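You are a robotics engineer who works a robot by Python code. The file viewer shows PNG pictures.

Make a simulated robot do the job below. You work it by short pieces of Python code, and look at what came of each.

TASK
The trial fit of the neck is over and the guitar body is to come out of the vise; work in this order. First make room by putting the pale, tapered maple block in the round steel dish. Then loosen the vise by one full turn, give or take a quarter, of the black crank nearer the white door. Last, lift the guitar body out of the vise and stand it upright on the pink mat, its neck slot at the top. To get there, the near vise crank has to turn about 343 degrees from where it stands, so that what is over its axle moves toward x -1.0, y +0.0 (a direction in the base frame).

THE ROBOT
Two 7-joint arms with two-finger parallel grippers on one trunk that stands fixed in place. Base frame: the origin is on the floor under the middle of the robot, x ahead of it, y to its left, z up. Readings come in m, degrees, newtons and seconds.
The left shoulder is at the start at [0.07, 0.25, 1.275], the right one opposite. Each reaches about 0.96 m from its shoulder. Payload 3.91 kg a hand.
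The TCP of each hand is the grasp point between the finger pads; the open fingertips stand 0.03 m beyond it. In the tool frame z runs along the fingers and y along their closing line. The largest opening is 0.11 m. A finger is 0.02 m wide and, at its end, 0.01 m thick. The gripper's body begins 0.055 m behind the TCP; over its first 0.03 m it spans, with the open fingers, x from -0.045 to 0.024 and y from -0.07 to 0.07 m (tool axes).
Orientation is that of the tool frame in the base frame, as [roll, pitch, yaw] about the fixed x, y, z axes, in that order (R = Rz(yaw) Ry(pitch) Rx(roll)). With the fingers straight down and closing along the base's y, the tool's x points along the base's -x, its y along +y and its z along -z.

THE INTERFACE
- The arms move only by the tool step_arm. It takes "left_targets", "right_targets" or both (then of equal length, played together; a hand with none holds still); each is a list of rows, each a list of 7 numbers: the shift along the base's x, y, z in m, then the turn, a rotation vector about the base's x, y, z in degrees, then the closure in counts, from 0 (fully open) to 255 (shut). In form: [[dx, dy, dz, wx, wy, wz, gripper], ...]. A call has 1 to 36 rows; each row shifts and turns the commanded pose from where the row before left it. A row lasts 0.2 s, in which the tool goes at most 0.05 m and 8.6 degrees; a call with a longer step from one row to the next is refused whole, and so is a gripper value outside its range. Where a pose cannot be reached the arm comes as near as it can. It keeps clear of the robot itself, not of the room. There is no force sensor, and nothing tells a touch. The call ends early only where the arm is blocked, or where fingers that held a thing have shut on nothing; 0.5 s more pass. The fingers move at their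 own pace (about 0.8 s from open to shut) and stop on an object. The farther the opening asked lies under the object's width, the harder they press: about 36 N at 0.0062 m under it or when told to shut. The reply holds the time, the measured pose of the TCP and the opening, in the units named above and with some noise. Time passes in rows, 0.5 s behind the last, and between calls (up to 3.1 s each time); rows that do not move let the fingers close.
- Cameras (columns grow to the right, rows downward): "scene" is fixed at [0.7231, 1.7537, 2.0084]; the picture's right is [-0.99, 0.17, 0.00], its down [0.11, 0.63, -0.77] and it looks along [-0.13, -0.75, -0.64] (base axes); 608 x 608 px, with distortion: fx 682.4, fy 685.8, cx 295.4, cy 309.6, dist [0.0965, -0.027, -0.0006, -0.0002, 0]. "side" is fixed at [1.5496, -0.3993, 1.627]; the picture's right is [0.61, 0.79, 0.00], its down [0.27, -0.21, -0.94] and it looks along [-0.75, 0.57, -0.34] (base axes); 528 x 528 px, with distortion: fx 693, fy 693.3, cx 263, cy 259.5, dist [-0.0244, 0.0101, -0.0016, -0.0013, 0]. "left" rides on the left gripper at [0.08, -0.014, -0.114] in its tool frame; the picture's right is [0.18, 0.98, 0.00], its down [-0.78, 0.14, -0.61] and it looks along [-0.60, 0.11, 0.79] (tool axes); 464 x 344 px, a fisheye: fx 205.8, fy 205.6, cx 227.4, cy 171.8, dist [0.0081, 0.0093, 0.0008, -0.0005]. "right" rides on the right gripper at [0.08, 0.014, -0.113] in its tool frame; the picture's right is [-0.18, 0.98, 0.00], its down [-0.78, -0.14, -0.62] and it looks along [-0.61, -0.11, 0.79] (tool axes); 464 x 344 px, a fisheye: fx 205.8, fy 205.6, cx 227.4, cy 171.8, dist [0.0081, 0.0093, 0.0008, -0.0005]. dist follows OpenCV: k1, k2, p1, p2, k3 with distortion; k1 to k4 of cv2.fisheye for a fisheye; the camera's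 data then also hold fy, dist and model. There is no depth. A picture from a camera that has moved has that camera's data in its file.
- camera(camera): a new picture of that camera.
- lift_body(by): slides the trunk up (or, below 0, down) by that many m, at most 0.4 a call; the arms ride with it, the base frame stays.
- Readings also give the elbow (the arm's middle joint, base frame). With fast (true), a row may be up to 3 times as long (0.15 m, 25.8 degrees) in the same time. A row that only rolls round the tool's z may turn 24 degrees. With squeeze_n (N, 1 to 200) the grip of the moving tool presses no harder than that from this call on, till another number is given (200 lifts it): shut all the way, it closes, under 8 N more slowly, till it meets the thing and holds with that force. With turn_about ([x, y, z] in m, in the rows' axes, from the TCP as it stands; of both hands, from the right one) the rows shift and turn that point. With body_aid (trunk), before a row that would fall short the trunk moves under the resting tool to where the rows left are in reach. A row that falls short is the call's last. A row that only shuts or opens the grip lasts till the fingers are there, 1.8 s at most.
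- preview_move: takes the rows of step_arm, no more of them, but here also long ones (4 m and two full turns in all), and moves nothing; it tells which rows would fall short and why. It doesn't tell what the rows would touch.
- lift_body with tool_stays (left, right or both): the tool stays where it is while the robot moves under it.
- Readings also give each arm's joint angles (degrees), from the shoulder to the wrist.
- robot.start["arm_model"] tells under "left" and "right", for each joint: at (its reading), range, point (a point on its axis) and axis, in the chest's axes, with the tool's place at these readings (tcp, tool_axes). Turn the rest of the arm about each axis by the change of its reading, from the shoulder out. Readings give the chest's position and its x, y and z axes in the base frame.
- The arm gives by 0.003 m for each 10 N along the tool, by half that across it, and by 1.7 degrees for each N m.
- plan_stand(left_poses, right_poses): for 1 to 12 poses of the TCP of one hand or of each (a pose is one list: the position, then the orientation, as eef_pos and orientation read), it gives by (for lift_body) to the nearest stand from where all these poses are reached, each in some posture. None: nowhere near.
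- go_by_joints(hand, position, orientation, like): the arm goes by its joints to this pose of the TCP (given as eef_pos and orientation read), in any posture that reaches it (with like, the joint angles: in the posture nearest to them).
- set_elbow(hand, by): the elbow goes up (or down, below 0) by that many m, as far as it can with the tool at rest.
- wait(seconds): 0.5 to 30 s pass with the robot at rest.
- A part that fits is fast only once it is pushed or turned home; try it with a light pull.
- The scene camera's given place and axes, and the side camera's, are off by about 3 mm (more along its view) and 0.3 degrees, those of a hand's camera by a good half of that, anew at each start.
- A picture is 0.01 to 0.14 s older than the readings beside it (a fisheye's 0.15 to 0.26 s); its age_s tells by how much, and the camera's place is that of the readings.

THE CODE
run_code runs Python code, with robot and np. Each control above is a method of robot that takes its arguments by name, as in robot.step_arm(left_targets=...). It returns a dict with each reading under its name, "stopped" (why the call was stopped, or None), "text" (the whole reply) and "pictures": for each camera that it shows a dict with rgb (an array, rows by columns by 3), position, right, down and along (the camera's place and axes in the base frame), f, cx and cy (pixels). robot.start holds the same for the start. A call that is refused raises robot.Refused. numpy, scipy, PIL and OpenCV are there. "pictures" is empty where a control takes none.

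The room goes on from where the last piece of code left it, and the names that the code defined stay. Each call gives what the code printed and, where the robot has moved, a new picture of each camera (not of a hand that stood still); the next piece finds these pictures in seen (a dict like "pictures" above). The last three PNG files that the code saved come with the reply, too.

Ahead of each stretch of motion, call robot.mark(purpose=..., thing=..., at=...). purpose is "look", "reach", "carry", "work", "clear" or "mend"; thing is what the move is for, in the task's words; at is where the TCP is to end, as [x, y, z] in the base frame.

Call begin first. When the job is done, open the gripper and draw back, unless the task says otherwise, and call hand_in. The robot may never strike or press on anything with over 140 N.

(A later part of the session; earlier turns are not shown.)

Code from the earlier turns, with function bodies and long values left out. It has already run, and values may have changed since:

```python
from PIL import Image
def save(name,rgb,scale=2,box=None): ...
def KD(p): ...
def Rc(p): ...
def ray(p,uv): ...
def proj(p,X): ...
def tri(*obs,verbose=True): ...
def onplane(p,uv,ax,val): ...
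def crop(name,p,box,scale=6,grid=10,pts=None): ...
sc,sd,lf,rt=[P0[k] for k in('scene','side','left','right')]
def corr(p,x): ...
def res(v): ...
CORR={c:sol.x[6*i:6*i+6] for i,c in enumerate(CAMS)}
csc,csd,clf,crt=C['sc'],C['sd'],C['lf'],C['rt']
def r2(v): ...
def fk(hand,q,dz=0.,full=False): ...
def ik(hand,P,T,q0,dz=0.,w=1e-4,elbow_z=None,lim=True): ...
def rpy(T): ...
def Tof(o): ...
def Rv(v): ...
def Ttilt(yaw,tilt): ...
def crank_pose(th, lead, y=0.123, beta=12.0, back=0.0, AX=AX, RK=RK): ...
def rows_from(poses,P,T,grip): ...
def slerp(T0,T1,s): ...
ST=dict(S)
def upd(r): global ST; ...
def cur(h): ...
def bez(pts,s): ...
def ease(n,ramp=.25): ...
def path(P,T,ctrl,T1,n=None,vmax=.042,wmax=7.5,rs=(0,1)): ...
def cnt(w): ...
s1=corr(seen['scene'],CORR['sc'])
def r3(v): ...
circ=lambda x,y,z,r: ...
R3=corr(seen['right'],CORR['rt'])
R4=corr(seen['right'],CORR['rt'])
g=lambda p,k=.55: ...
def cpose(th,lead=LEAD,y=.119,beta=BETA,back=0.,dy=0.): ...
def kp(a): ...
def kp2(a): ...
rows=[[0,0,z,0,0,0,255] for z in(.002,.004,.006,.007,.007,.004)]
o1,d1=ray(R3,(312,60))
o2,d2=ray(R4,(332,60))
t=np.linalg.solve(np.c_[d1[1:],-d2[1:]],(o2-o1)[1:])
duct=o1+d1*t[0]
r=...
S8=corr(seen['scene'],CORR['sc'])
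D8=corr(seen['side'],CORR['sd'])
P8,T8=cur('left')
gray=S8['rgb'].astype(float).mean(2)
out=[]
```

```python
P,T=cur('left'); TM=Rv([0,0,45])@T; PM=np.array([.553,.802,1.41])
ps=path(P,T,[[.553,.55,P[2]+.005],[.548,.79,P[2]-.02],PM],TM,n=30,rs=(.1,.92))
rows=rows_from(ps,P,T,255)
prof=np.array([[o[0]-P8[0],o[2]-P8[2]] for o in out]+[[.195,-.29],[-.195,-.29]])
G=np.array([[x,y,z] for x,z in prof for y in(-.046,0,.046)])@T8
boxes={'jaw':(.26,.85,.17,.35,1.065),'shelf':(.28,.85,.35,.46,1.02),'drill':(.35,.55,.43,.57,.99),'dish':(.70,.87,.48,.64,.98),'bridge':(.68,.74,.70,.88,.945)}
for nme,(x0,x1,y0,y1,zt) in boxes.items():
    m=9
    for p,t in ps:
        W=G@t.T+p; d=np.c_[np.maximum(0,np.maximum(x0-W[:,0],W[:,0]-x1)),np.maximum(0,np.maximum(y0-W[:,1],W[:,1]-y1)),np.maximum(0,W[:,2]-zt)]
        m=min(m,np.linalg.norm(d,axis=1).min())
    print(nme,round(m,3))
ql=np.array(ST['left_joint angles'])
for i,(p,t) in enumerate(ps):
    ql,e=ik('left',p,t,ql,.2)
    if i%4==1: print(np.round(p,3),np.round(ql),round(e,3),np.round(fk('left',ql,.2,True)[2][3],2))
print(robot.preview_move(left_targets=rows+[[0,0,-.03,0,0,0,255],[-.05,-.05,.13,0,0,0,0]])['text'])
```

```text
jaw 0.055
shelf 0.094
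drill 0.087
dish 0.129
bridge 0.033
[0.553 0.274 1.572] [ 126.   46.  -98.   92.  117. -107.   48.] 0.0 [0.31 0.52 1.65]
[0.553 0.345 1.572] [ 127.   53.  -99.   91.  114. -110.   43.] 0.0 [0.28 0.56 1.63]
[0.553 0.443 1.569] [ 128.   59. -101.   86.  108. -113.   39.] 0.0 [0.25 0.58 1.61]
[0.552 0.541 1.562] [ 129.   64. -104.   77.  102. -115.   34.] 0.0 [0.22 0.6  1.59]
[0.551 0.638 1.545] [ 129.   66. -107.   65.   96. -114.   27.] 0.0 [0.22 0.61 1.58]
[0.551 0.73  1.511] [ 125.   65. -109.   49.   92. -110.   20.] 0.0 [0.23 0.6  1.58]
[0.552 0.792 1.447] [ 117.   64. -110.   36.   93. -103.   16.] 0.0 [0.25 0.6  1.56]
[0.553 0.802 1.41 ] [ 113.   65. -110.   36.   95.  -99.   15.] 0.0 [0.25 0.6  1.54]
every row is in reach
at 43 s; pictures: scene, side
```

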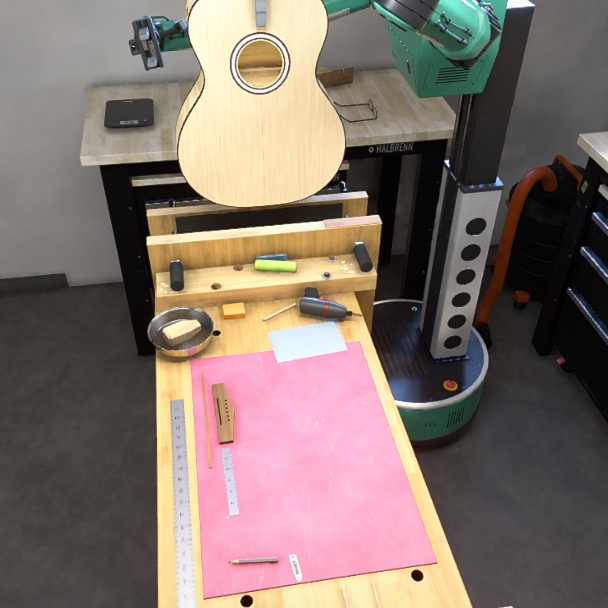

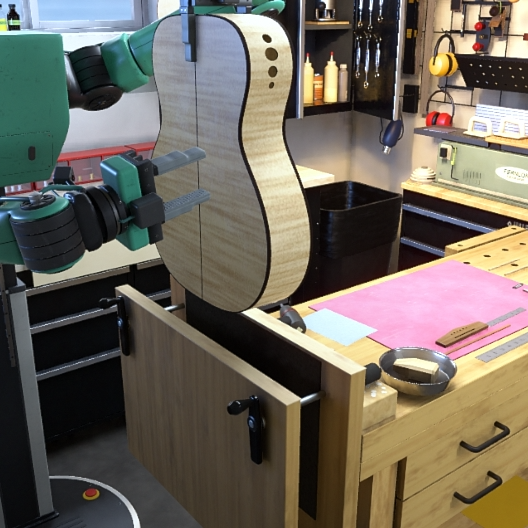

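```python
robot.mark(purpose='carry',thing='guitar body',at=[.553,.802,1.383])
r=upd(robot.step_arm(left_targets=rows)); print(r['stopped'])
```

```text
t: 50.5
left_eef_pos: [0.5504, 0.8027, 1.4104]
left_orientation: [-180.0, -0.3, -134.9]
left_grip_width: 0.0918
left_joint angles: [117.3, 66.8, -114.1, 41.0, 95.9, -98.7, 17.5]
left_elbow: [0.2314, 0.6132, 1.5476]
right_eef_pos: [0.7927, 0.0494, 1.4153]
right_orientation: [79.1, -8.8, -177.6]
right_grip_width: 0.0497
right_joint angles: [70.4, 7.5, -52.0, 42.1, -30.3, 64.5, -169.1]
right_elbow: [0.449, -0.2858, 1.3527]
left joints allow a turn about the tool's z of: [180.0, -150.0]
trunk travel left (down, up): [-0.91, 0.03]
chest position: [0.008, 0.005, 1.4744]
chest axes: [[1.0, 0.0, -0.0051], [0.0, 1.0, -0.0036], [0.0051, 0.0036, 1.0]]
None
at 50 s; pictures: scene, left, side
```

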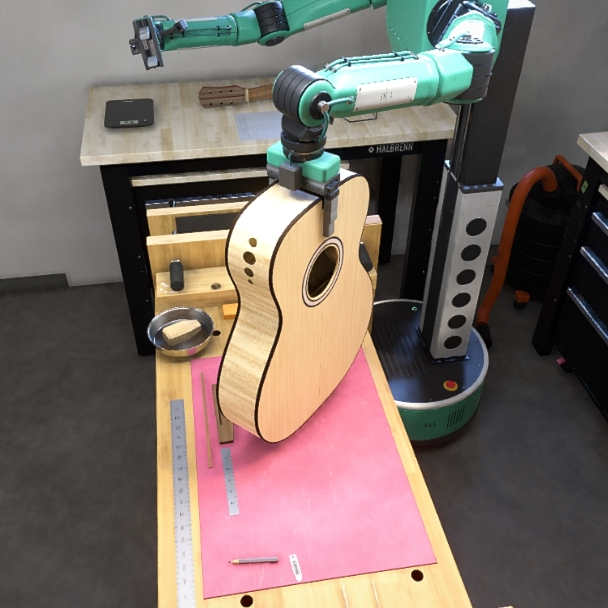

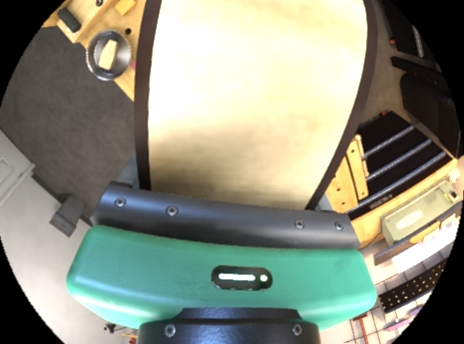

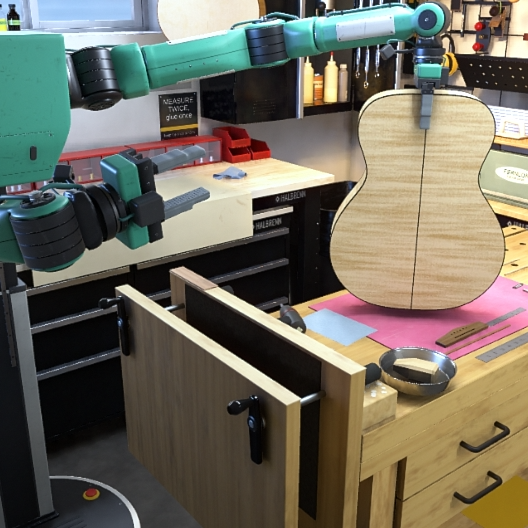

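```python
S9=corr(seen['scene'],CORR['sc']);D9=corr(seen['side'],CORR['sd']);L9=seen['left'];P9,T9=cur('left')
def onpl(p,uv,X,n):
    o,d=ray(p,uv);return o+d*((X-o)@n)/(d@n)
W=G@T9.T+P9
crop('a.png',D9,(325,220,515,345),7,pts=proj(D9,W[0::3]))
crop('b.png',S9,(205,290,385,460),6,pts=proj(S9,W[2::3]))
n=T9[:,1]; gr=D9['rgb'].astype(float).mean(2)
for v in(135,170,210,250,300):
    row=gr[v,405:432];i=np.argmin(row);w=np.maximum(0,np.median(row)-row[i-1:i+2]);u=405+i+(w[2]-w[0])/w.sum()
    print(v,round(u,1),np.round(Rv([0,0,-45])@(onpl(D9,(u,v),P9-.046*n,n)-P9),4))
print(onpl(D9,(411,309.5),P9-.046*n,n))
```

```text
135 424.9 [ 0.0021 -0.046  -0.0462]
170 422.0 [ 0.0017 -0.046  -0.1223]
210 419.0 [ 0.0018 -0.046  -0.2125]
250 415.5 [ 0.001  -0.046  -0.3065]
300 411.2 [ 3.000e-04 -4.600e-02 -4.299e-01]
[0.58402923 0.77127917 0.95632558]
at 50 s; pictures: a.png, b.png
```

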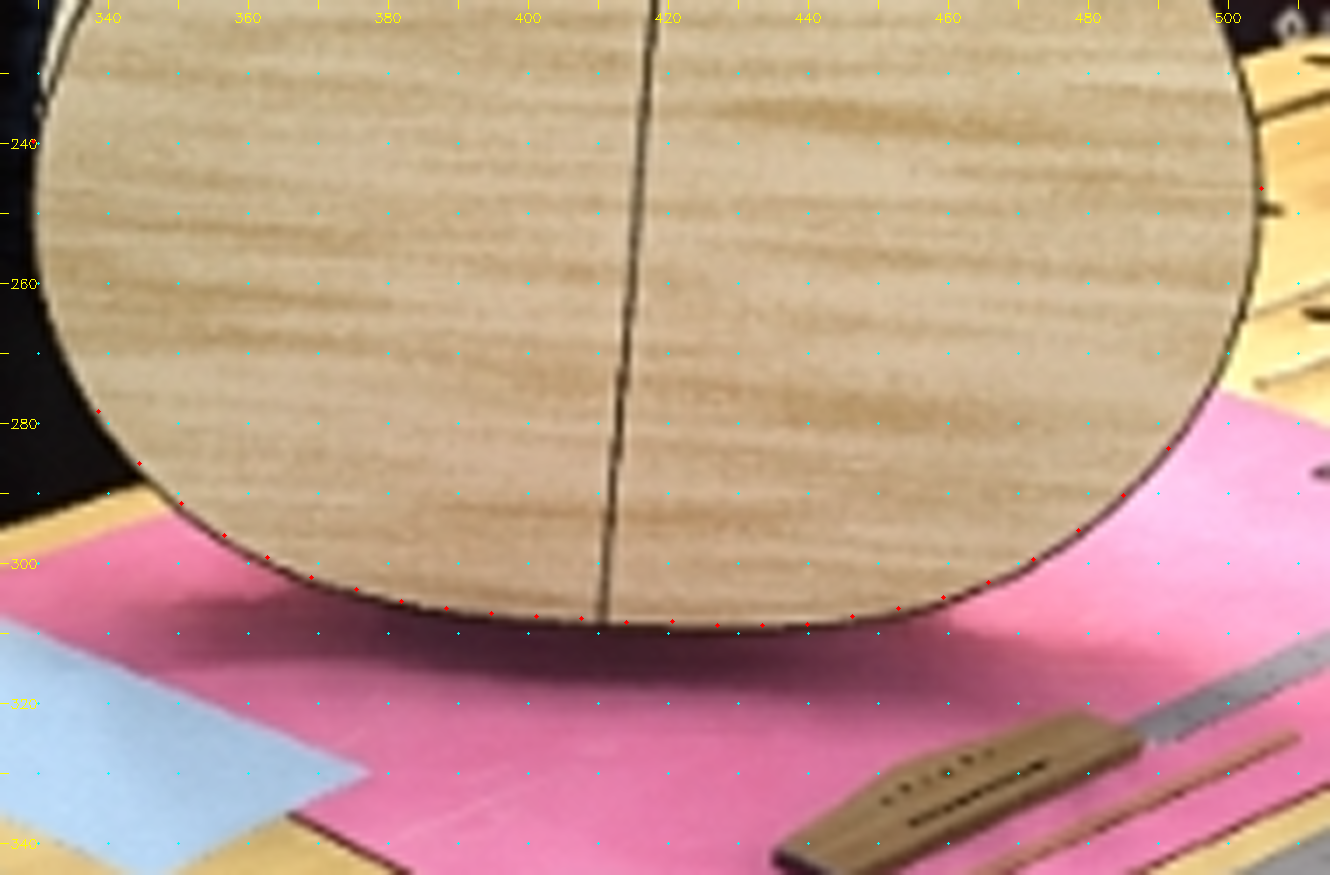

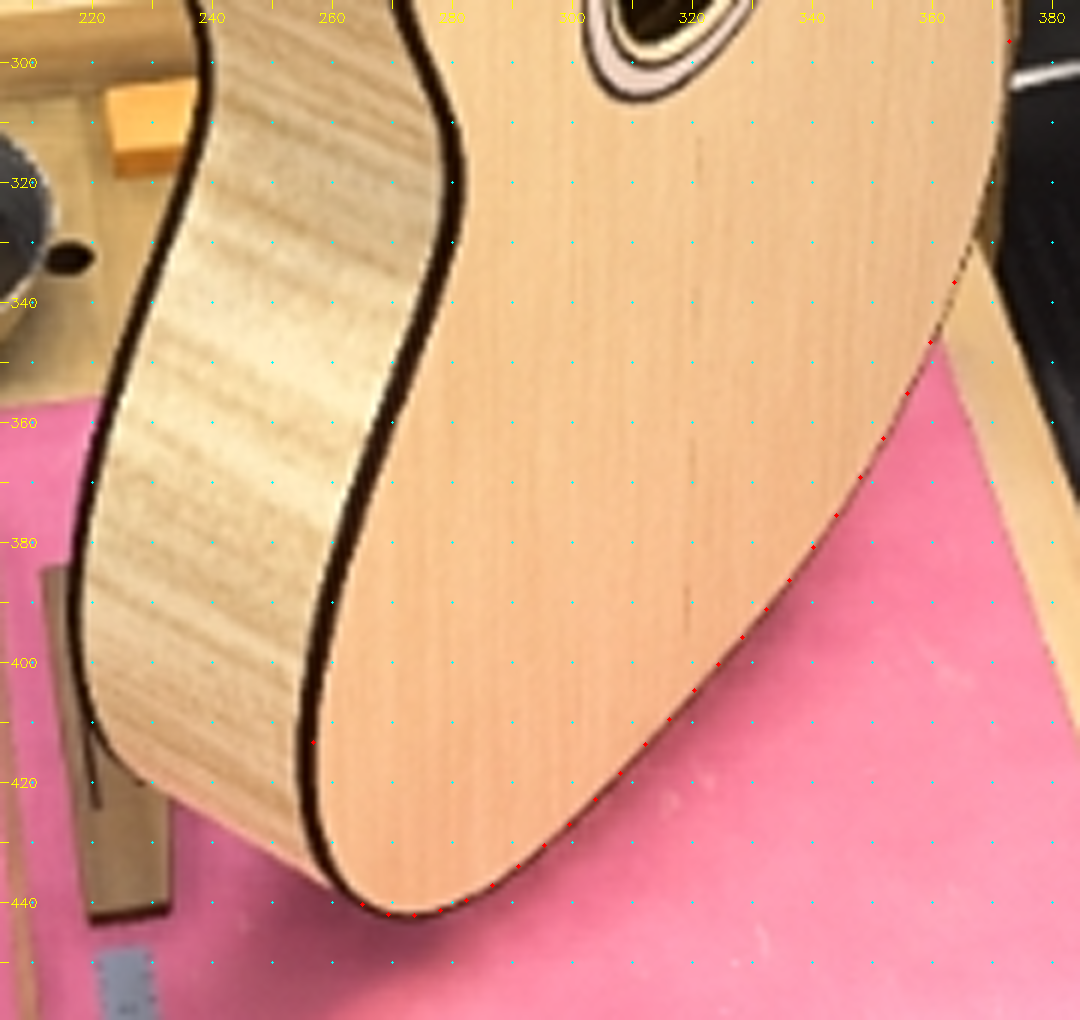

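```python
rows=[[0,0,-z,0,0,0,255] for z in(.003,.006,.006,.005,.003,.002,.0015,.001)]
robot.mark(purpose='carry',thing='guitar body',at=[.5504,.8027,1.383])
r=upd(robot.step_arm(left_targets=rows)); print(r['stopped'])
D10=corr(robot.camera(camera='side')['pictures']['side'],CORR['sd']);S10=corr(robot.camera(camera='scene')['pictures']['scene'],CORR['sc']);L10=robot.camera(camera='left')['pictures']['left']
P10,T10=cur('left');W=G@T10.T+P10
crop('a.png',D10,(325,220,515,345),7,pts=proj(D10,W[0::3]))
crop('b.png',S10,(205,300,385,470),6,pts=proj(S10,W[2::3]))
Image.fromarray(np.hstack([L9['rgb'],L10['rgb']])).save('c.png')
```

```text
t: 52.3
left_eef_pos: [0.5509, 0.7998, 1.386]
left_orientation: [180.0, -0.2, -135.0]
left_grip_width: 0.0918
left_joint angles: [115.7, 68.1, -115.4, 43.2, 97.3, -95.8, 18.5]
left_elbow: [0.2237, 0.6146, 1.5379]
right_eef_pos: [0.7933, 0.0496, 1.4158]
right_orientation: [79.1, -8.7, -177.6]
right_grip_width: 0.0497
right_joint angles: [70.4, 7.4, -52.0, 41.9, -30.3, 64.6, -169.2]
right_elbow: [0.449, -0.2858, 1.3527]
left joints allow a turn about the tool's z of: [190.0, -150.0]
trunk travel left (down, up): [-0.91, 0.03]
chest position: [0.0076, 0.0046, 1.4744]
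chest axes: [[1.0, 0.0001, -0.0045], [-0.0001, 1.0, -0.0029], [0.0045, 0.0029, 1.0]]
None
at 52 s; pictures: scene, left, side, a.png, b.png, c.png
```

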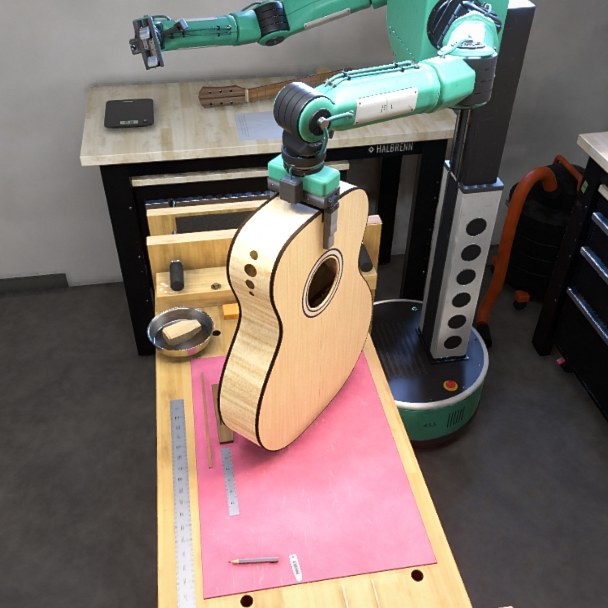

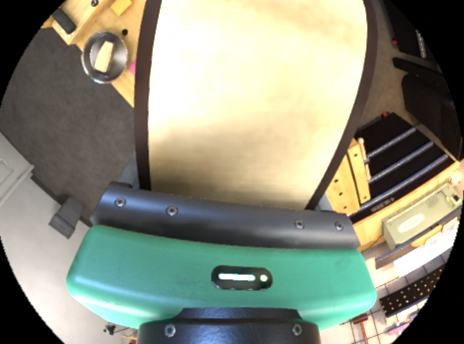

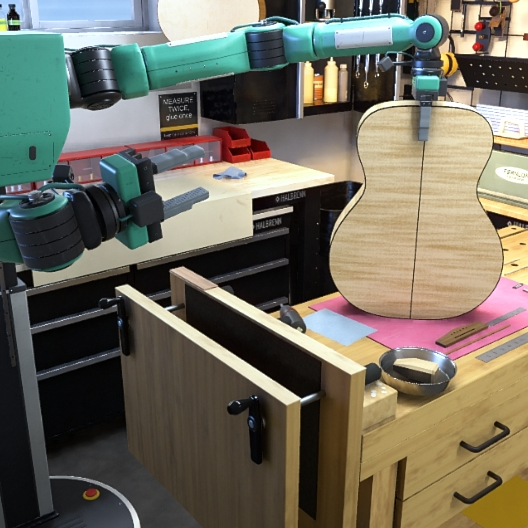

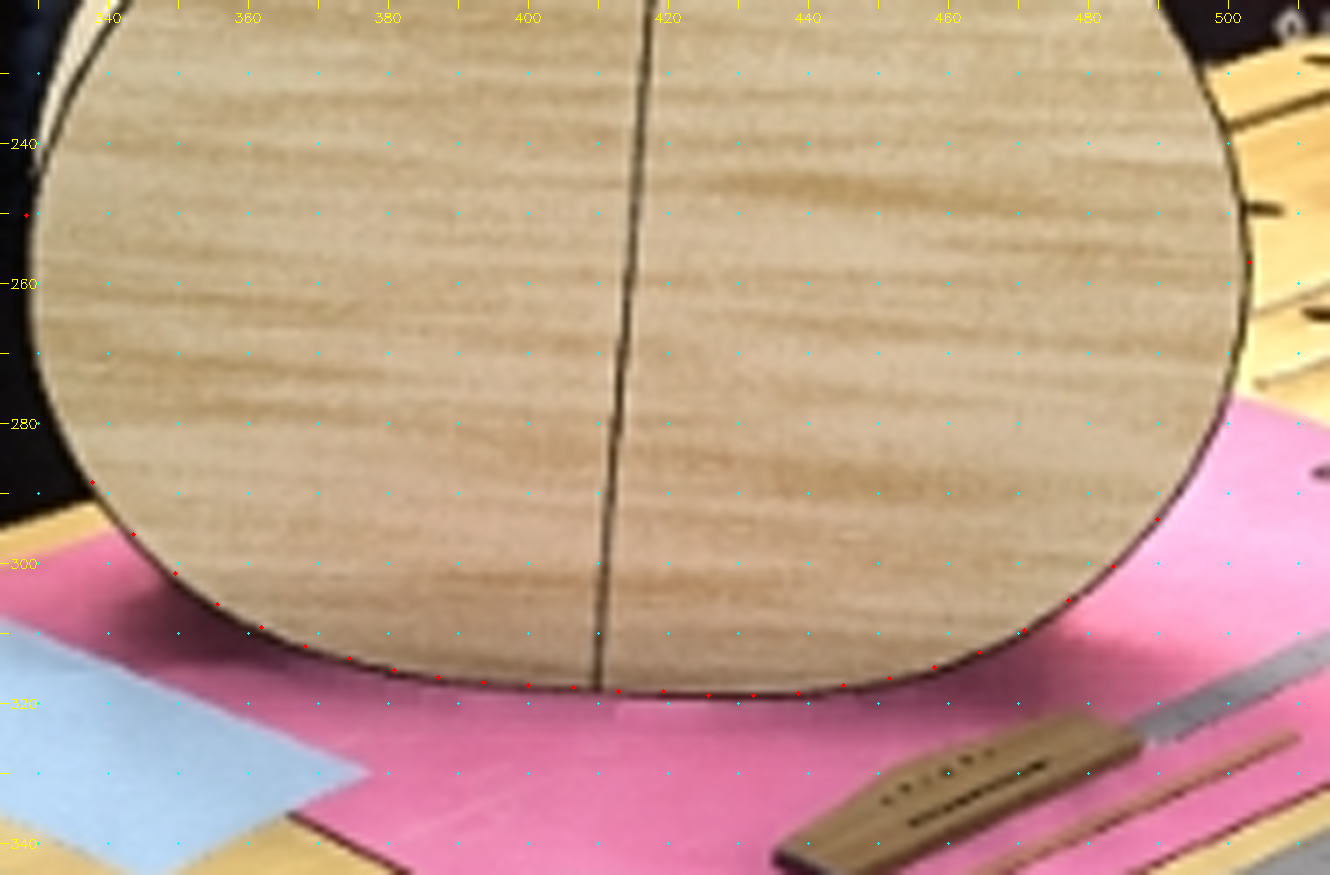

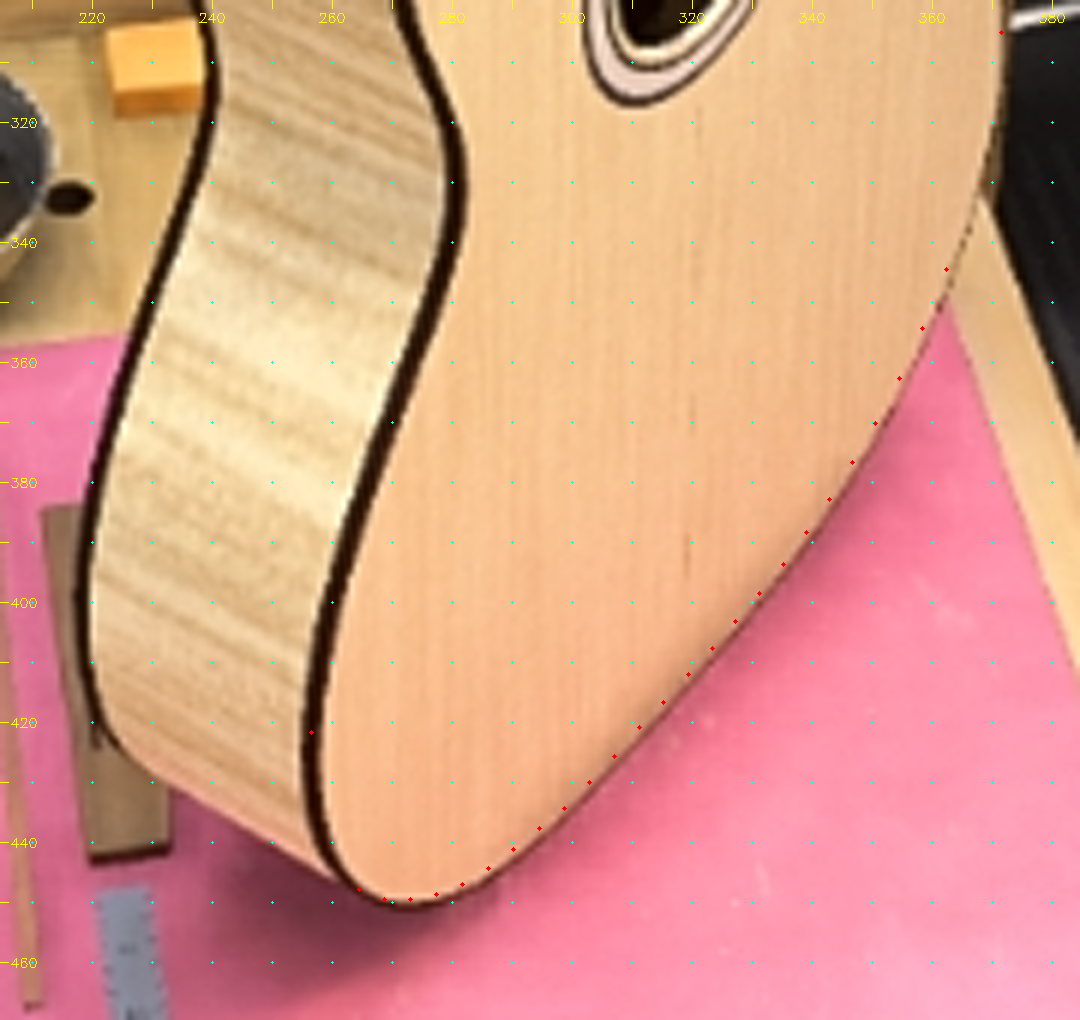

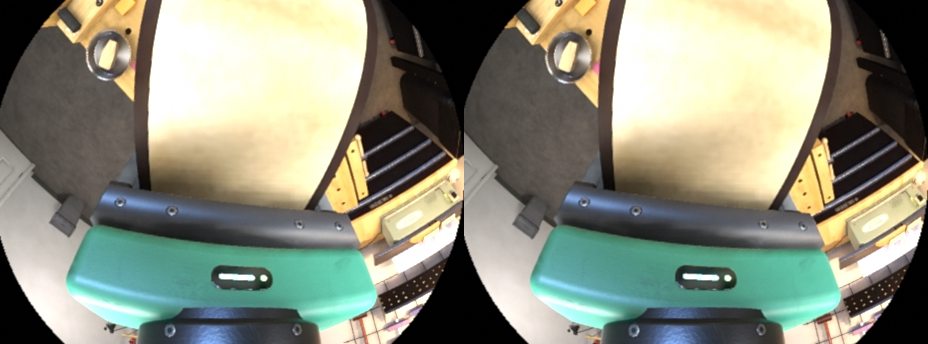

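```python
robot.mark(purpose='clear',thing='guitar body',at=[.49,.74,1.53])
r=upd(robot.step_arm(left_targets=[[0,0,0,0,0,0,0]])); print(r['stopped'])
```

```text
t: 53.9
left_eef_pos: [0.5515, 0.8018, 1.3834]
left_orientation: [180.0, -0.3, -135.0]
left_grip_width: 0.11
left_joint angles: [114.8, 67.6, -115.1, 41.9, 97.7, -95.5, 17.8]
left_elbow: [0.2267, 0.6141, 1.5393]
right_eef_pos: [0.7936, 0.0494, 1.4158]
right_orientation: [79.1, -8.8, -177.6]
right_grip_width: 0.0497
right_joint angles: [70.5, 7.3, -52.1, 41.7, -30.3, 64.6, -169.2]
right_elbow: [0.4483, -0.2876, 1.3554]
left joints allow a turn about the tool's z of: [190.0, -150.0]
trunk travel left (down, up): [-0.91, 0.03]
chest position: [0.0064, 0.0032, 1.4747]
chest axes: [[1.0, 0.0, -0.0045], [0.0, 1.0, -0.0022], [0.0045, 0.0022, 1.0]]
None
at 54 s; pictures: scene, left, side
```

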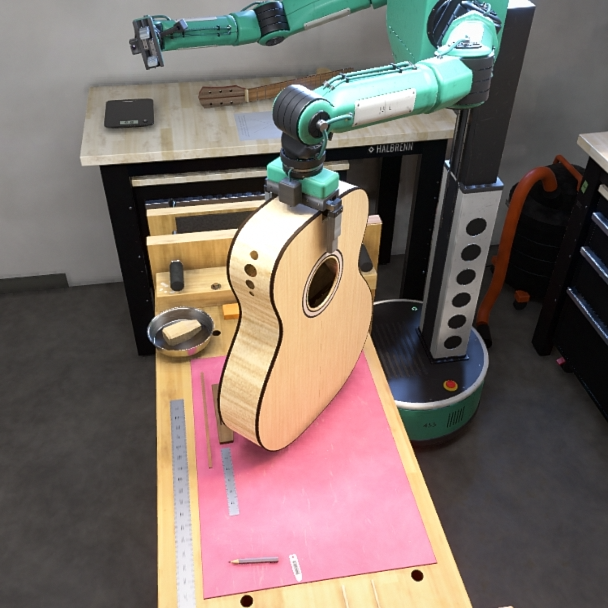

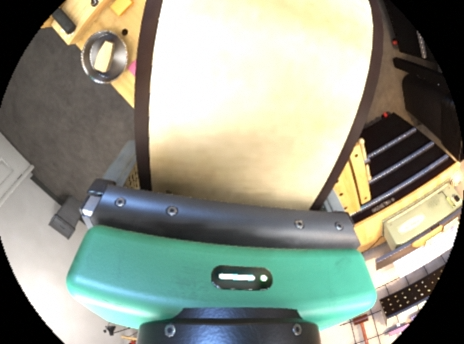

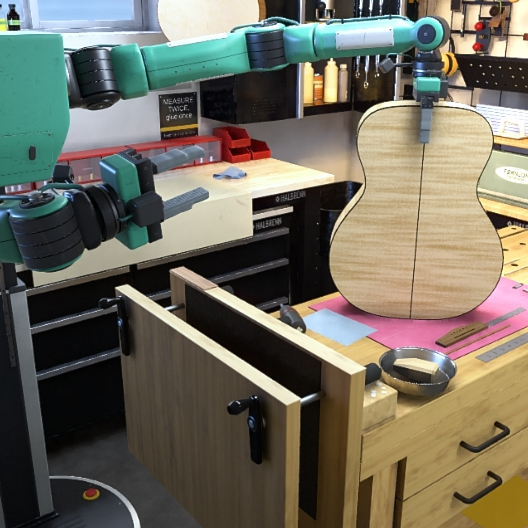

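```python
P,T=cur('left'); b=T[:,0].copy(); b[2]=0; b/=np.linalg.norm(b)
Pe=P+.09*b+[0,0,.15]
rows=rows_from(path(P,T,[P+.015*b+[0,0,.11],Pe],T,n=10),P,T,0)
pv=robot.preview_move(left_targets=rows)['text'];print(pv,b)
if pv.startswith('every row'):
    robot.mark(purpose='clear',thing='guitar body',at=Pe.tolist())
    r=upd(robot.step_arm(left_targets=rows)); print(r['stopped'])
    Sf=robot.camera(camera='scene')['pictures']['scene'];Df=robot.camera(camera='side')['pictures']['side']
    Image.fromarray(np.hstack([s1['rgb'],Sf['rgb']])).resize((1824,912),Image.BICUBIC).save('a.png')
    Image.fromarray(np.hstack([sd['rgb'],Df['rgb']])).resize((1848,924),Image.BICUBIC).save('b.png')
```

```text
every row is in reach [-0.70710678 -0.70710678  0.        ]
t: 56.4
left_eef_pos: [0.4868, 0.7397, 1.5331]
left_orientation: [-179.9, -0.3, -135.0]
left_grip_width: 0.11
left_joint angles: [136.2, 73.7, -111.6, 60.9, 89.3, -116.0, 29.7]
left_elbow: [0.1663, 0.6313, 1.5641]
right_eef_pos: [0.7934, 0.0495, 1.4159]
right_orientation: [79.1, -8.7, -177.6]
right_grip_width: 0.0497
right_joint angles: [70.5, 7.2, -52.0, 41.4, -30.3, 64.8, -169.3]
right_elbow: [0.4502, -0.2842, 1.3546]
left joints allow a turn about the tool's z of: [200.0, -140.0]
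trunk travel left (down, up): [-0.91, 0.03]
chest position: [0.0061, 0.0039, 1.476]
chest axes: [[1.0, 0.0, -0.004], [0.0, 1.0, -0.0022], [0.004, 0.0022, 1.0]]
None
at 56 s; pictures: scene, left, side, a.png, b.png
```

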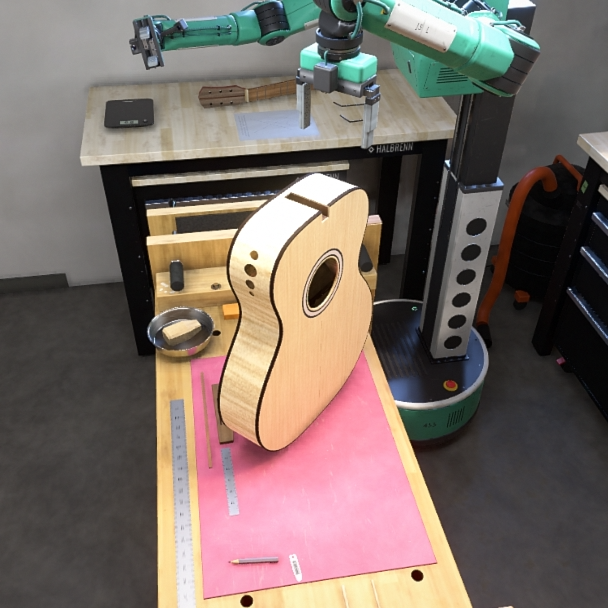

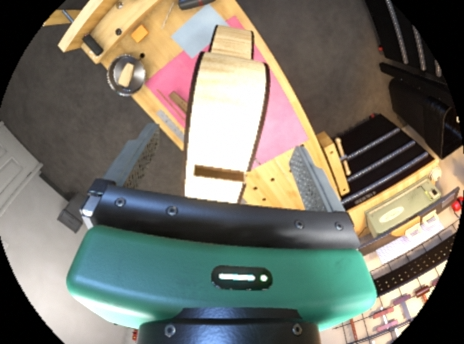

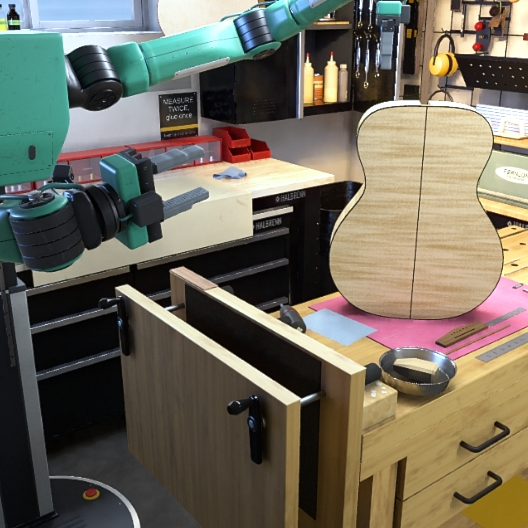

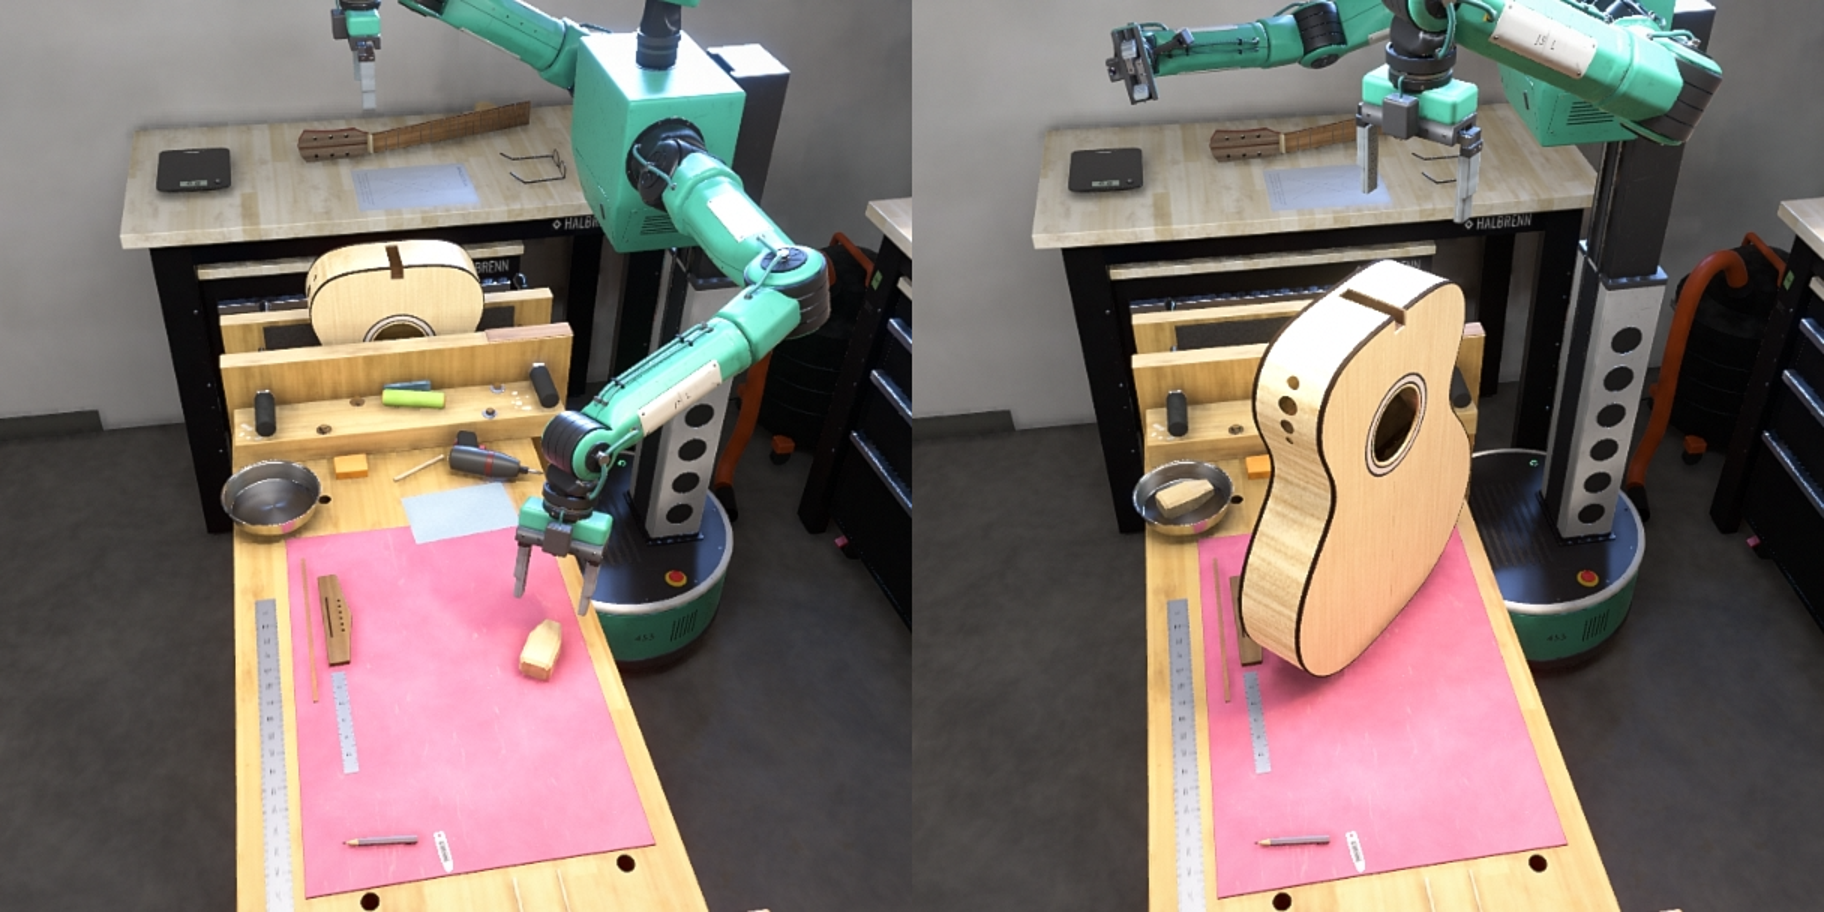

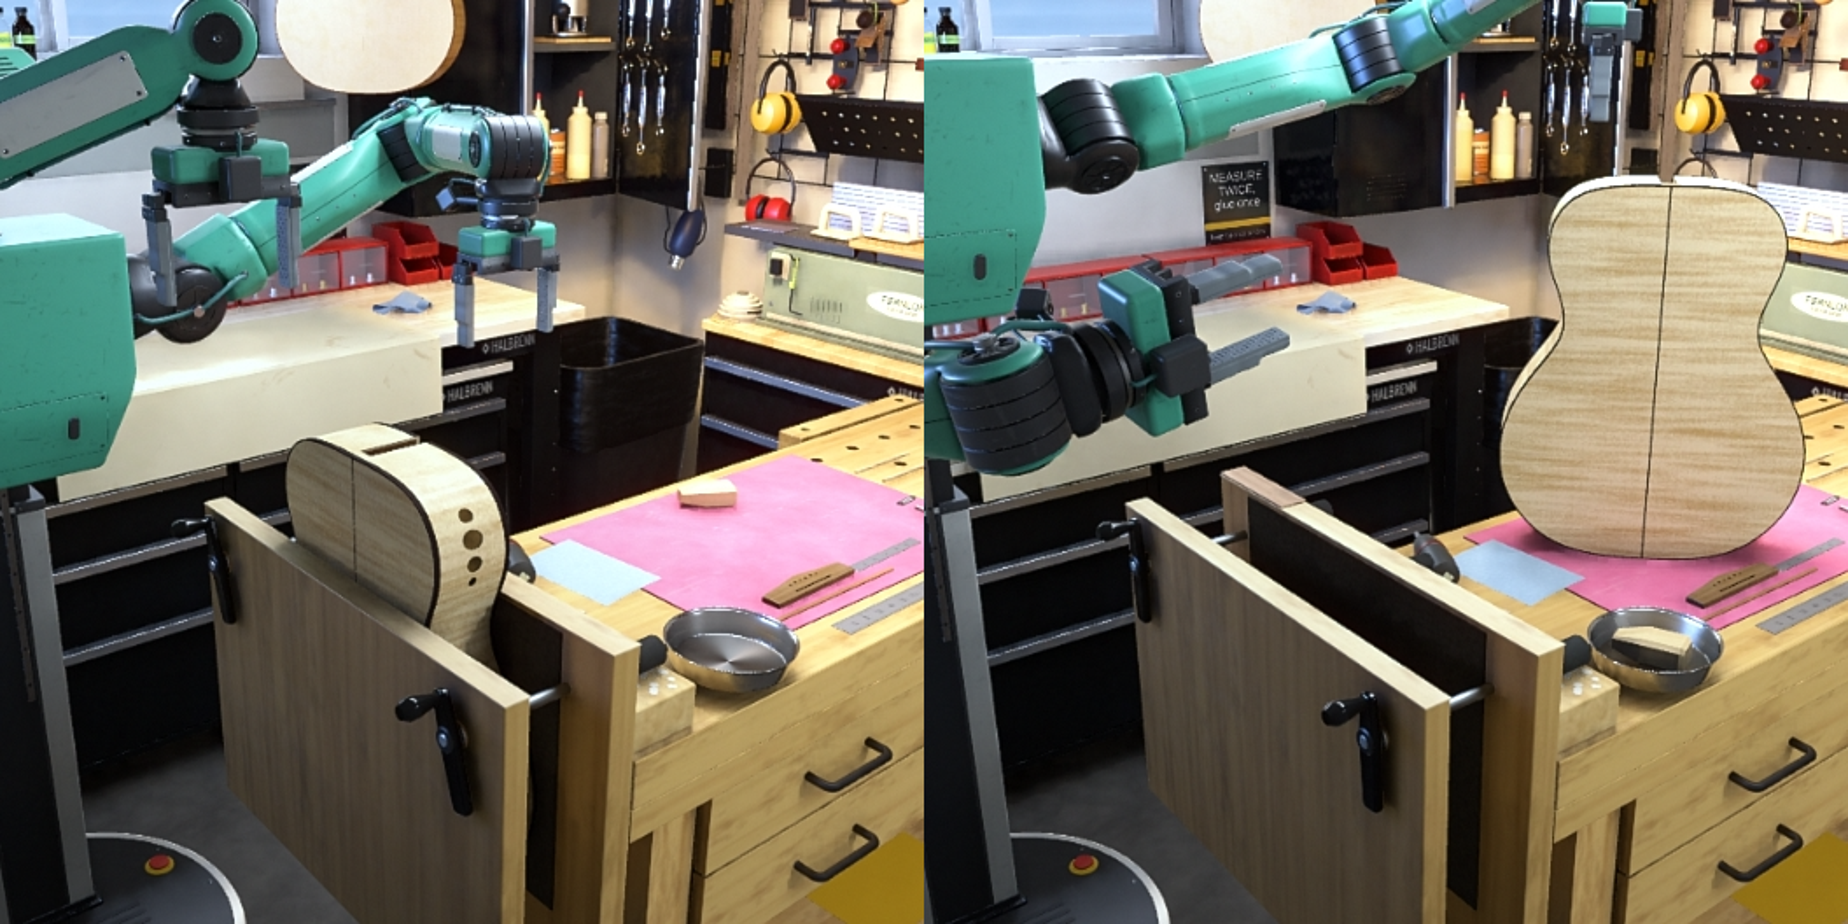

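Request:
hand_in()

```text
Handed in.
```

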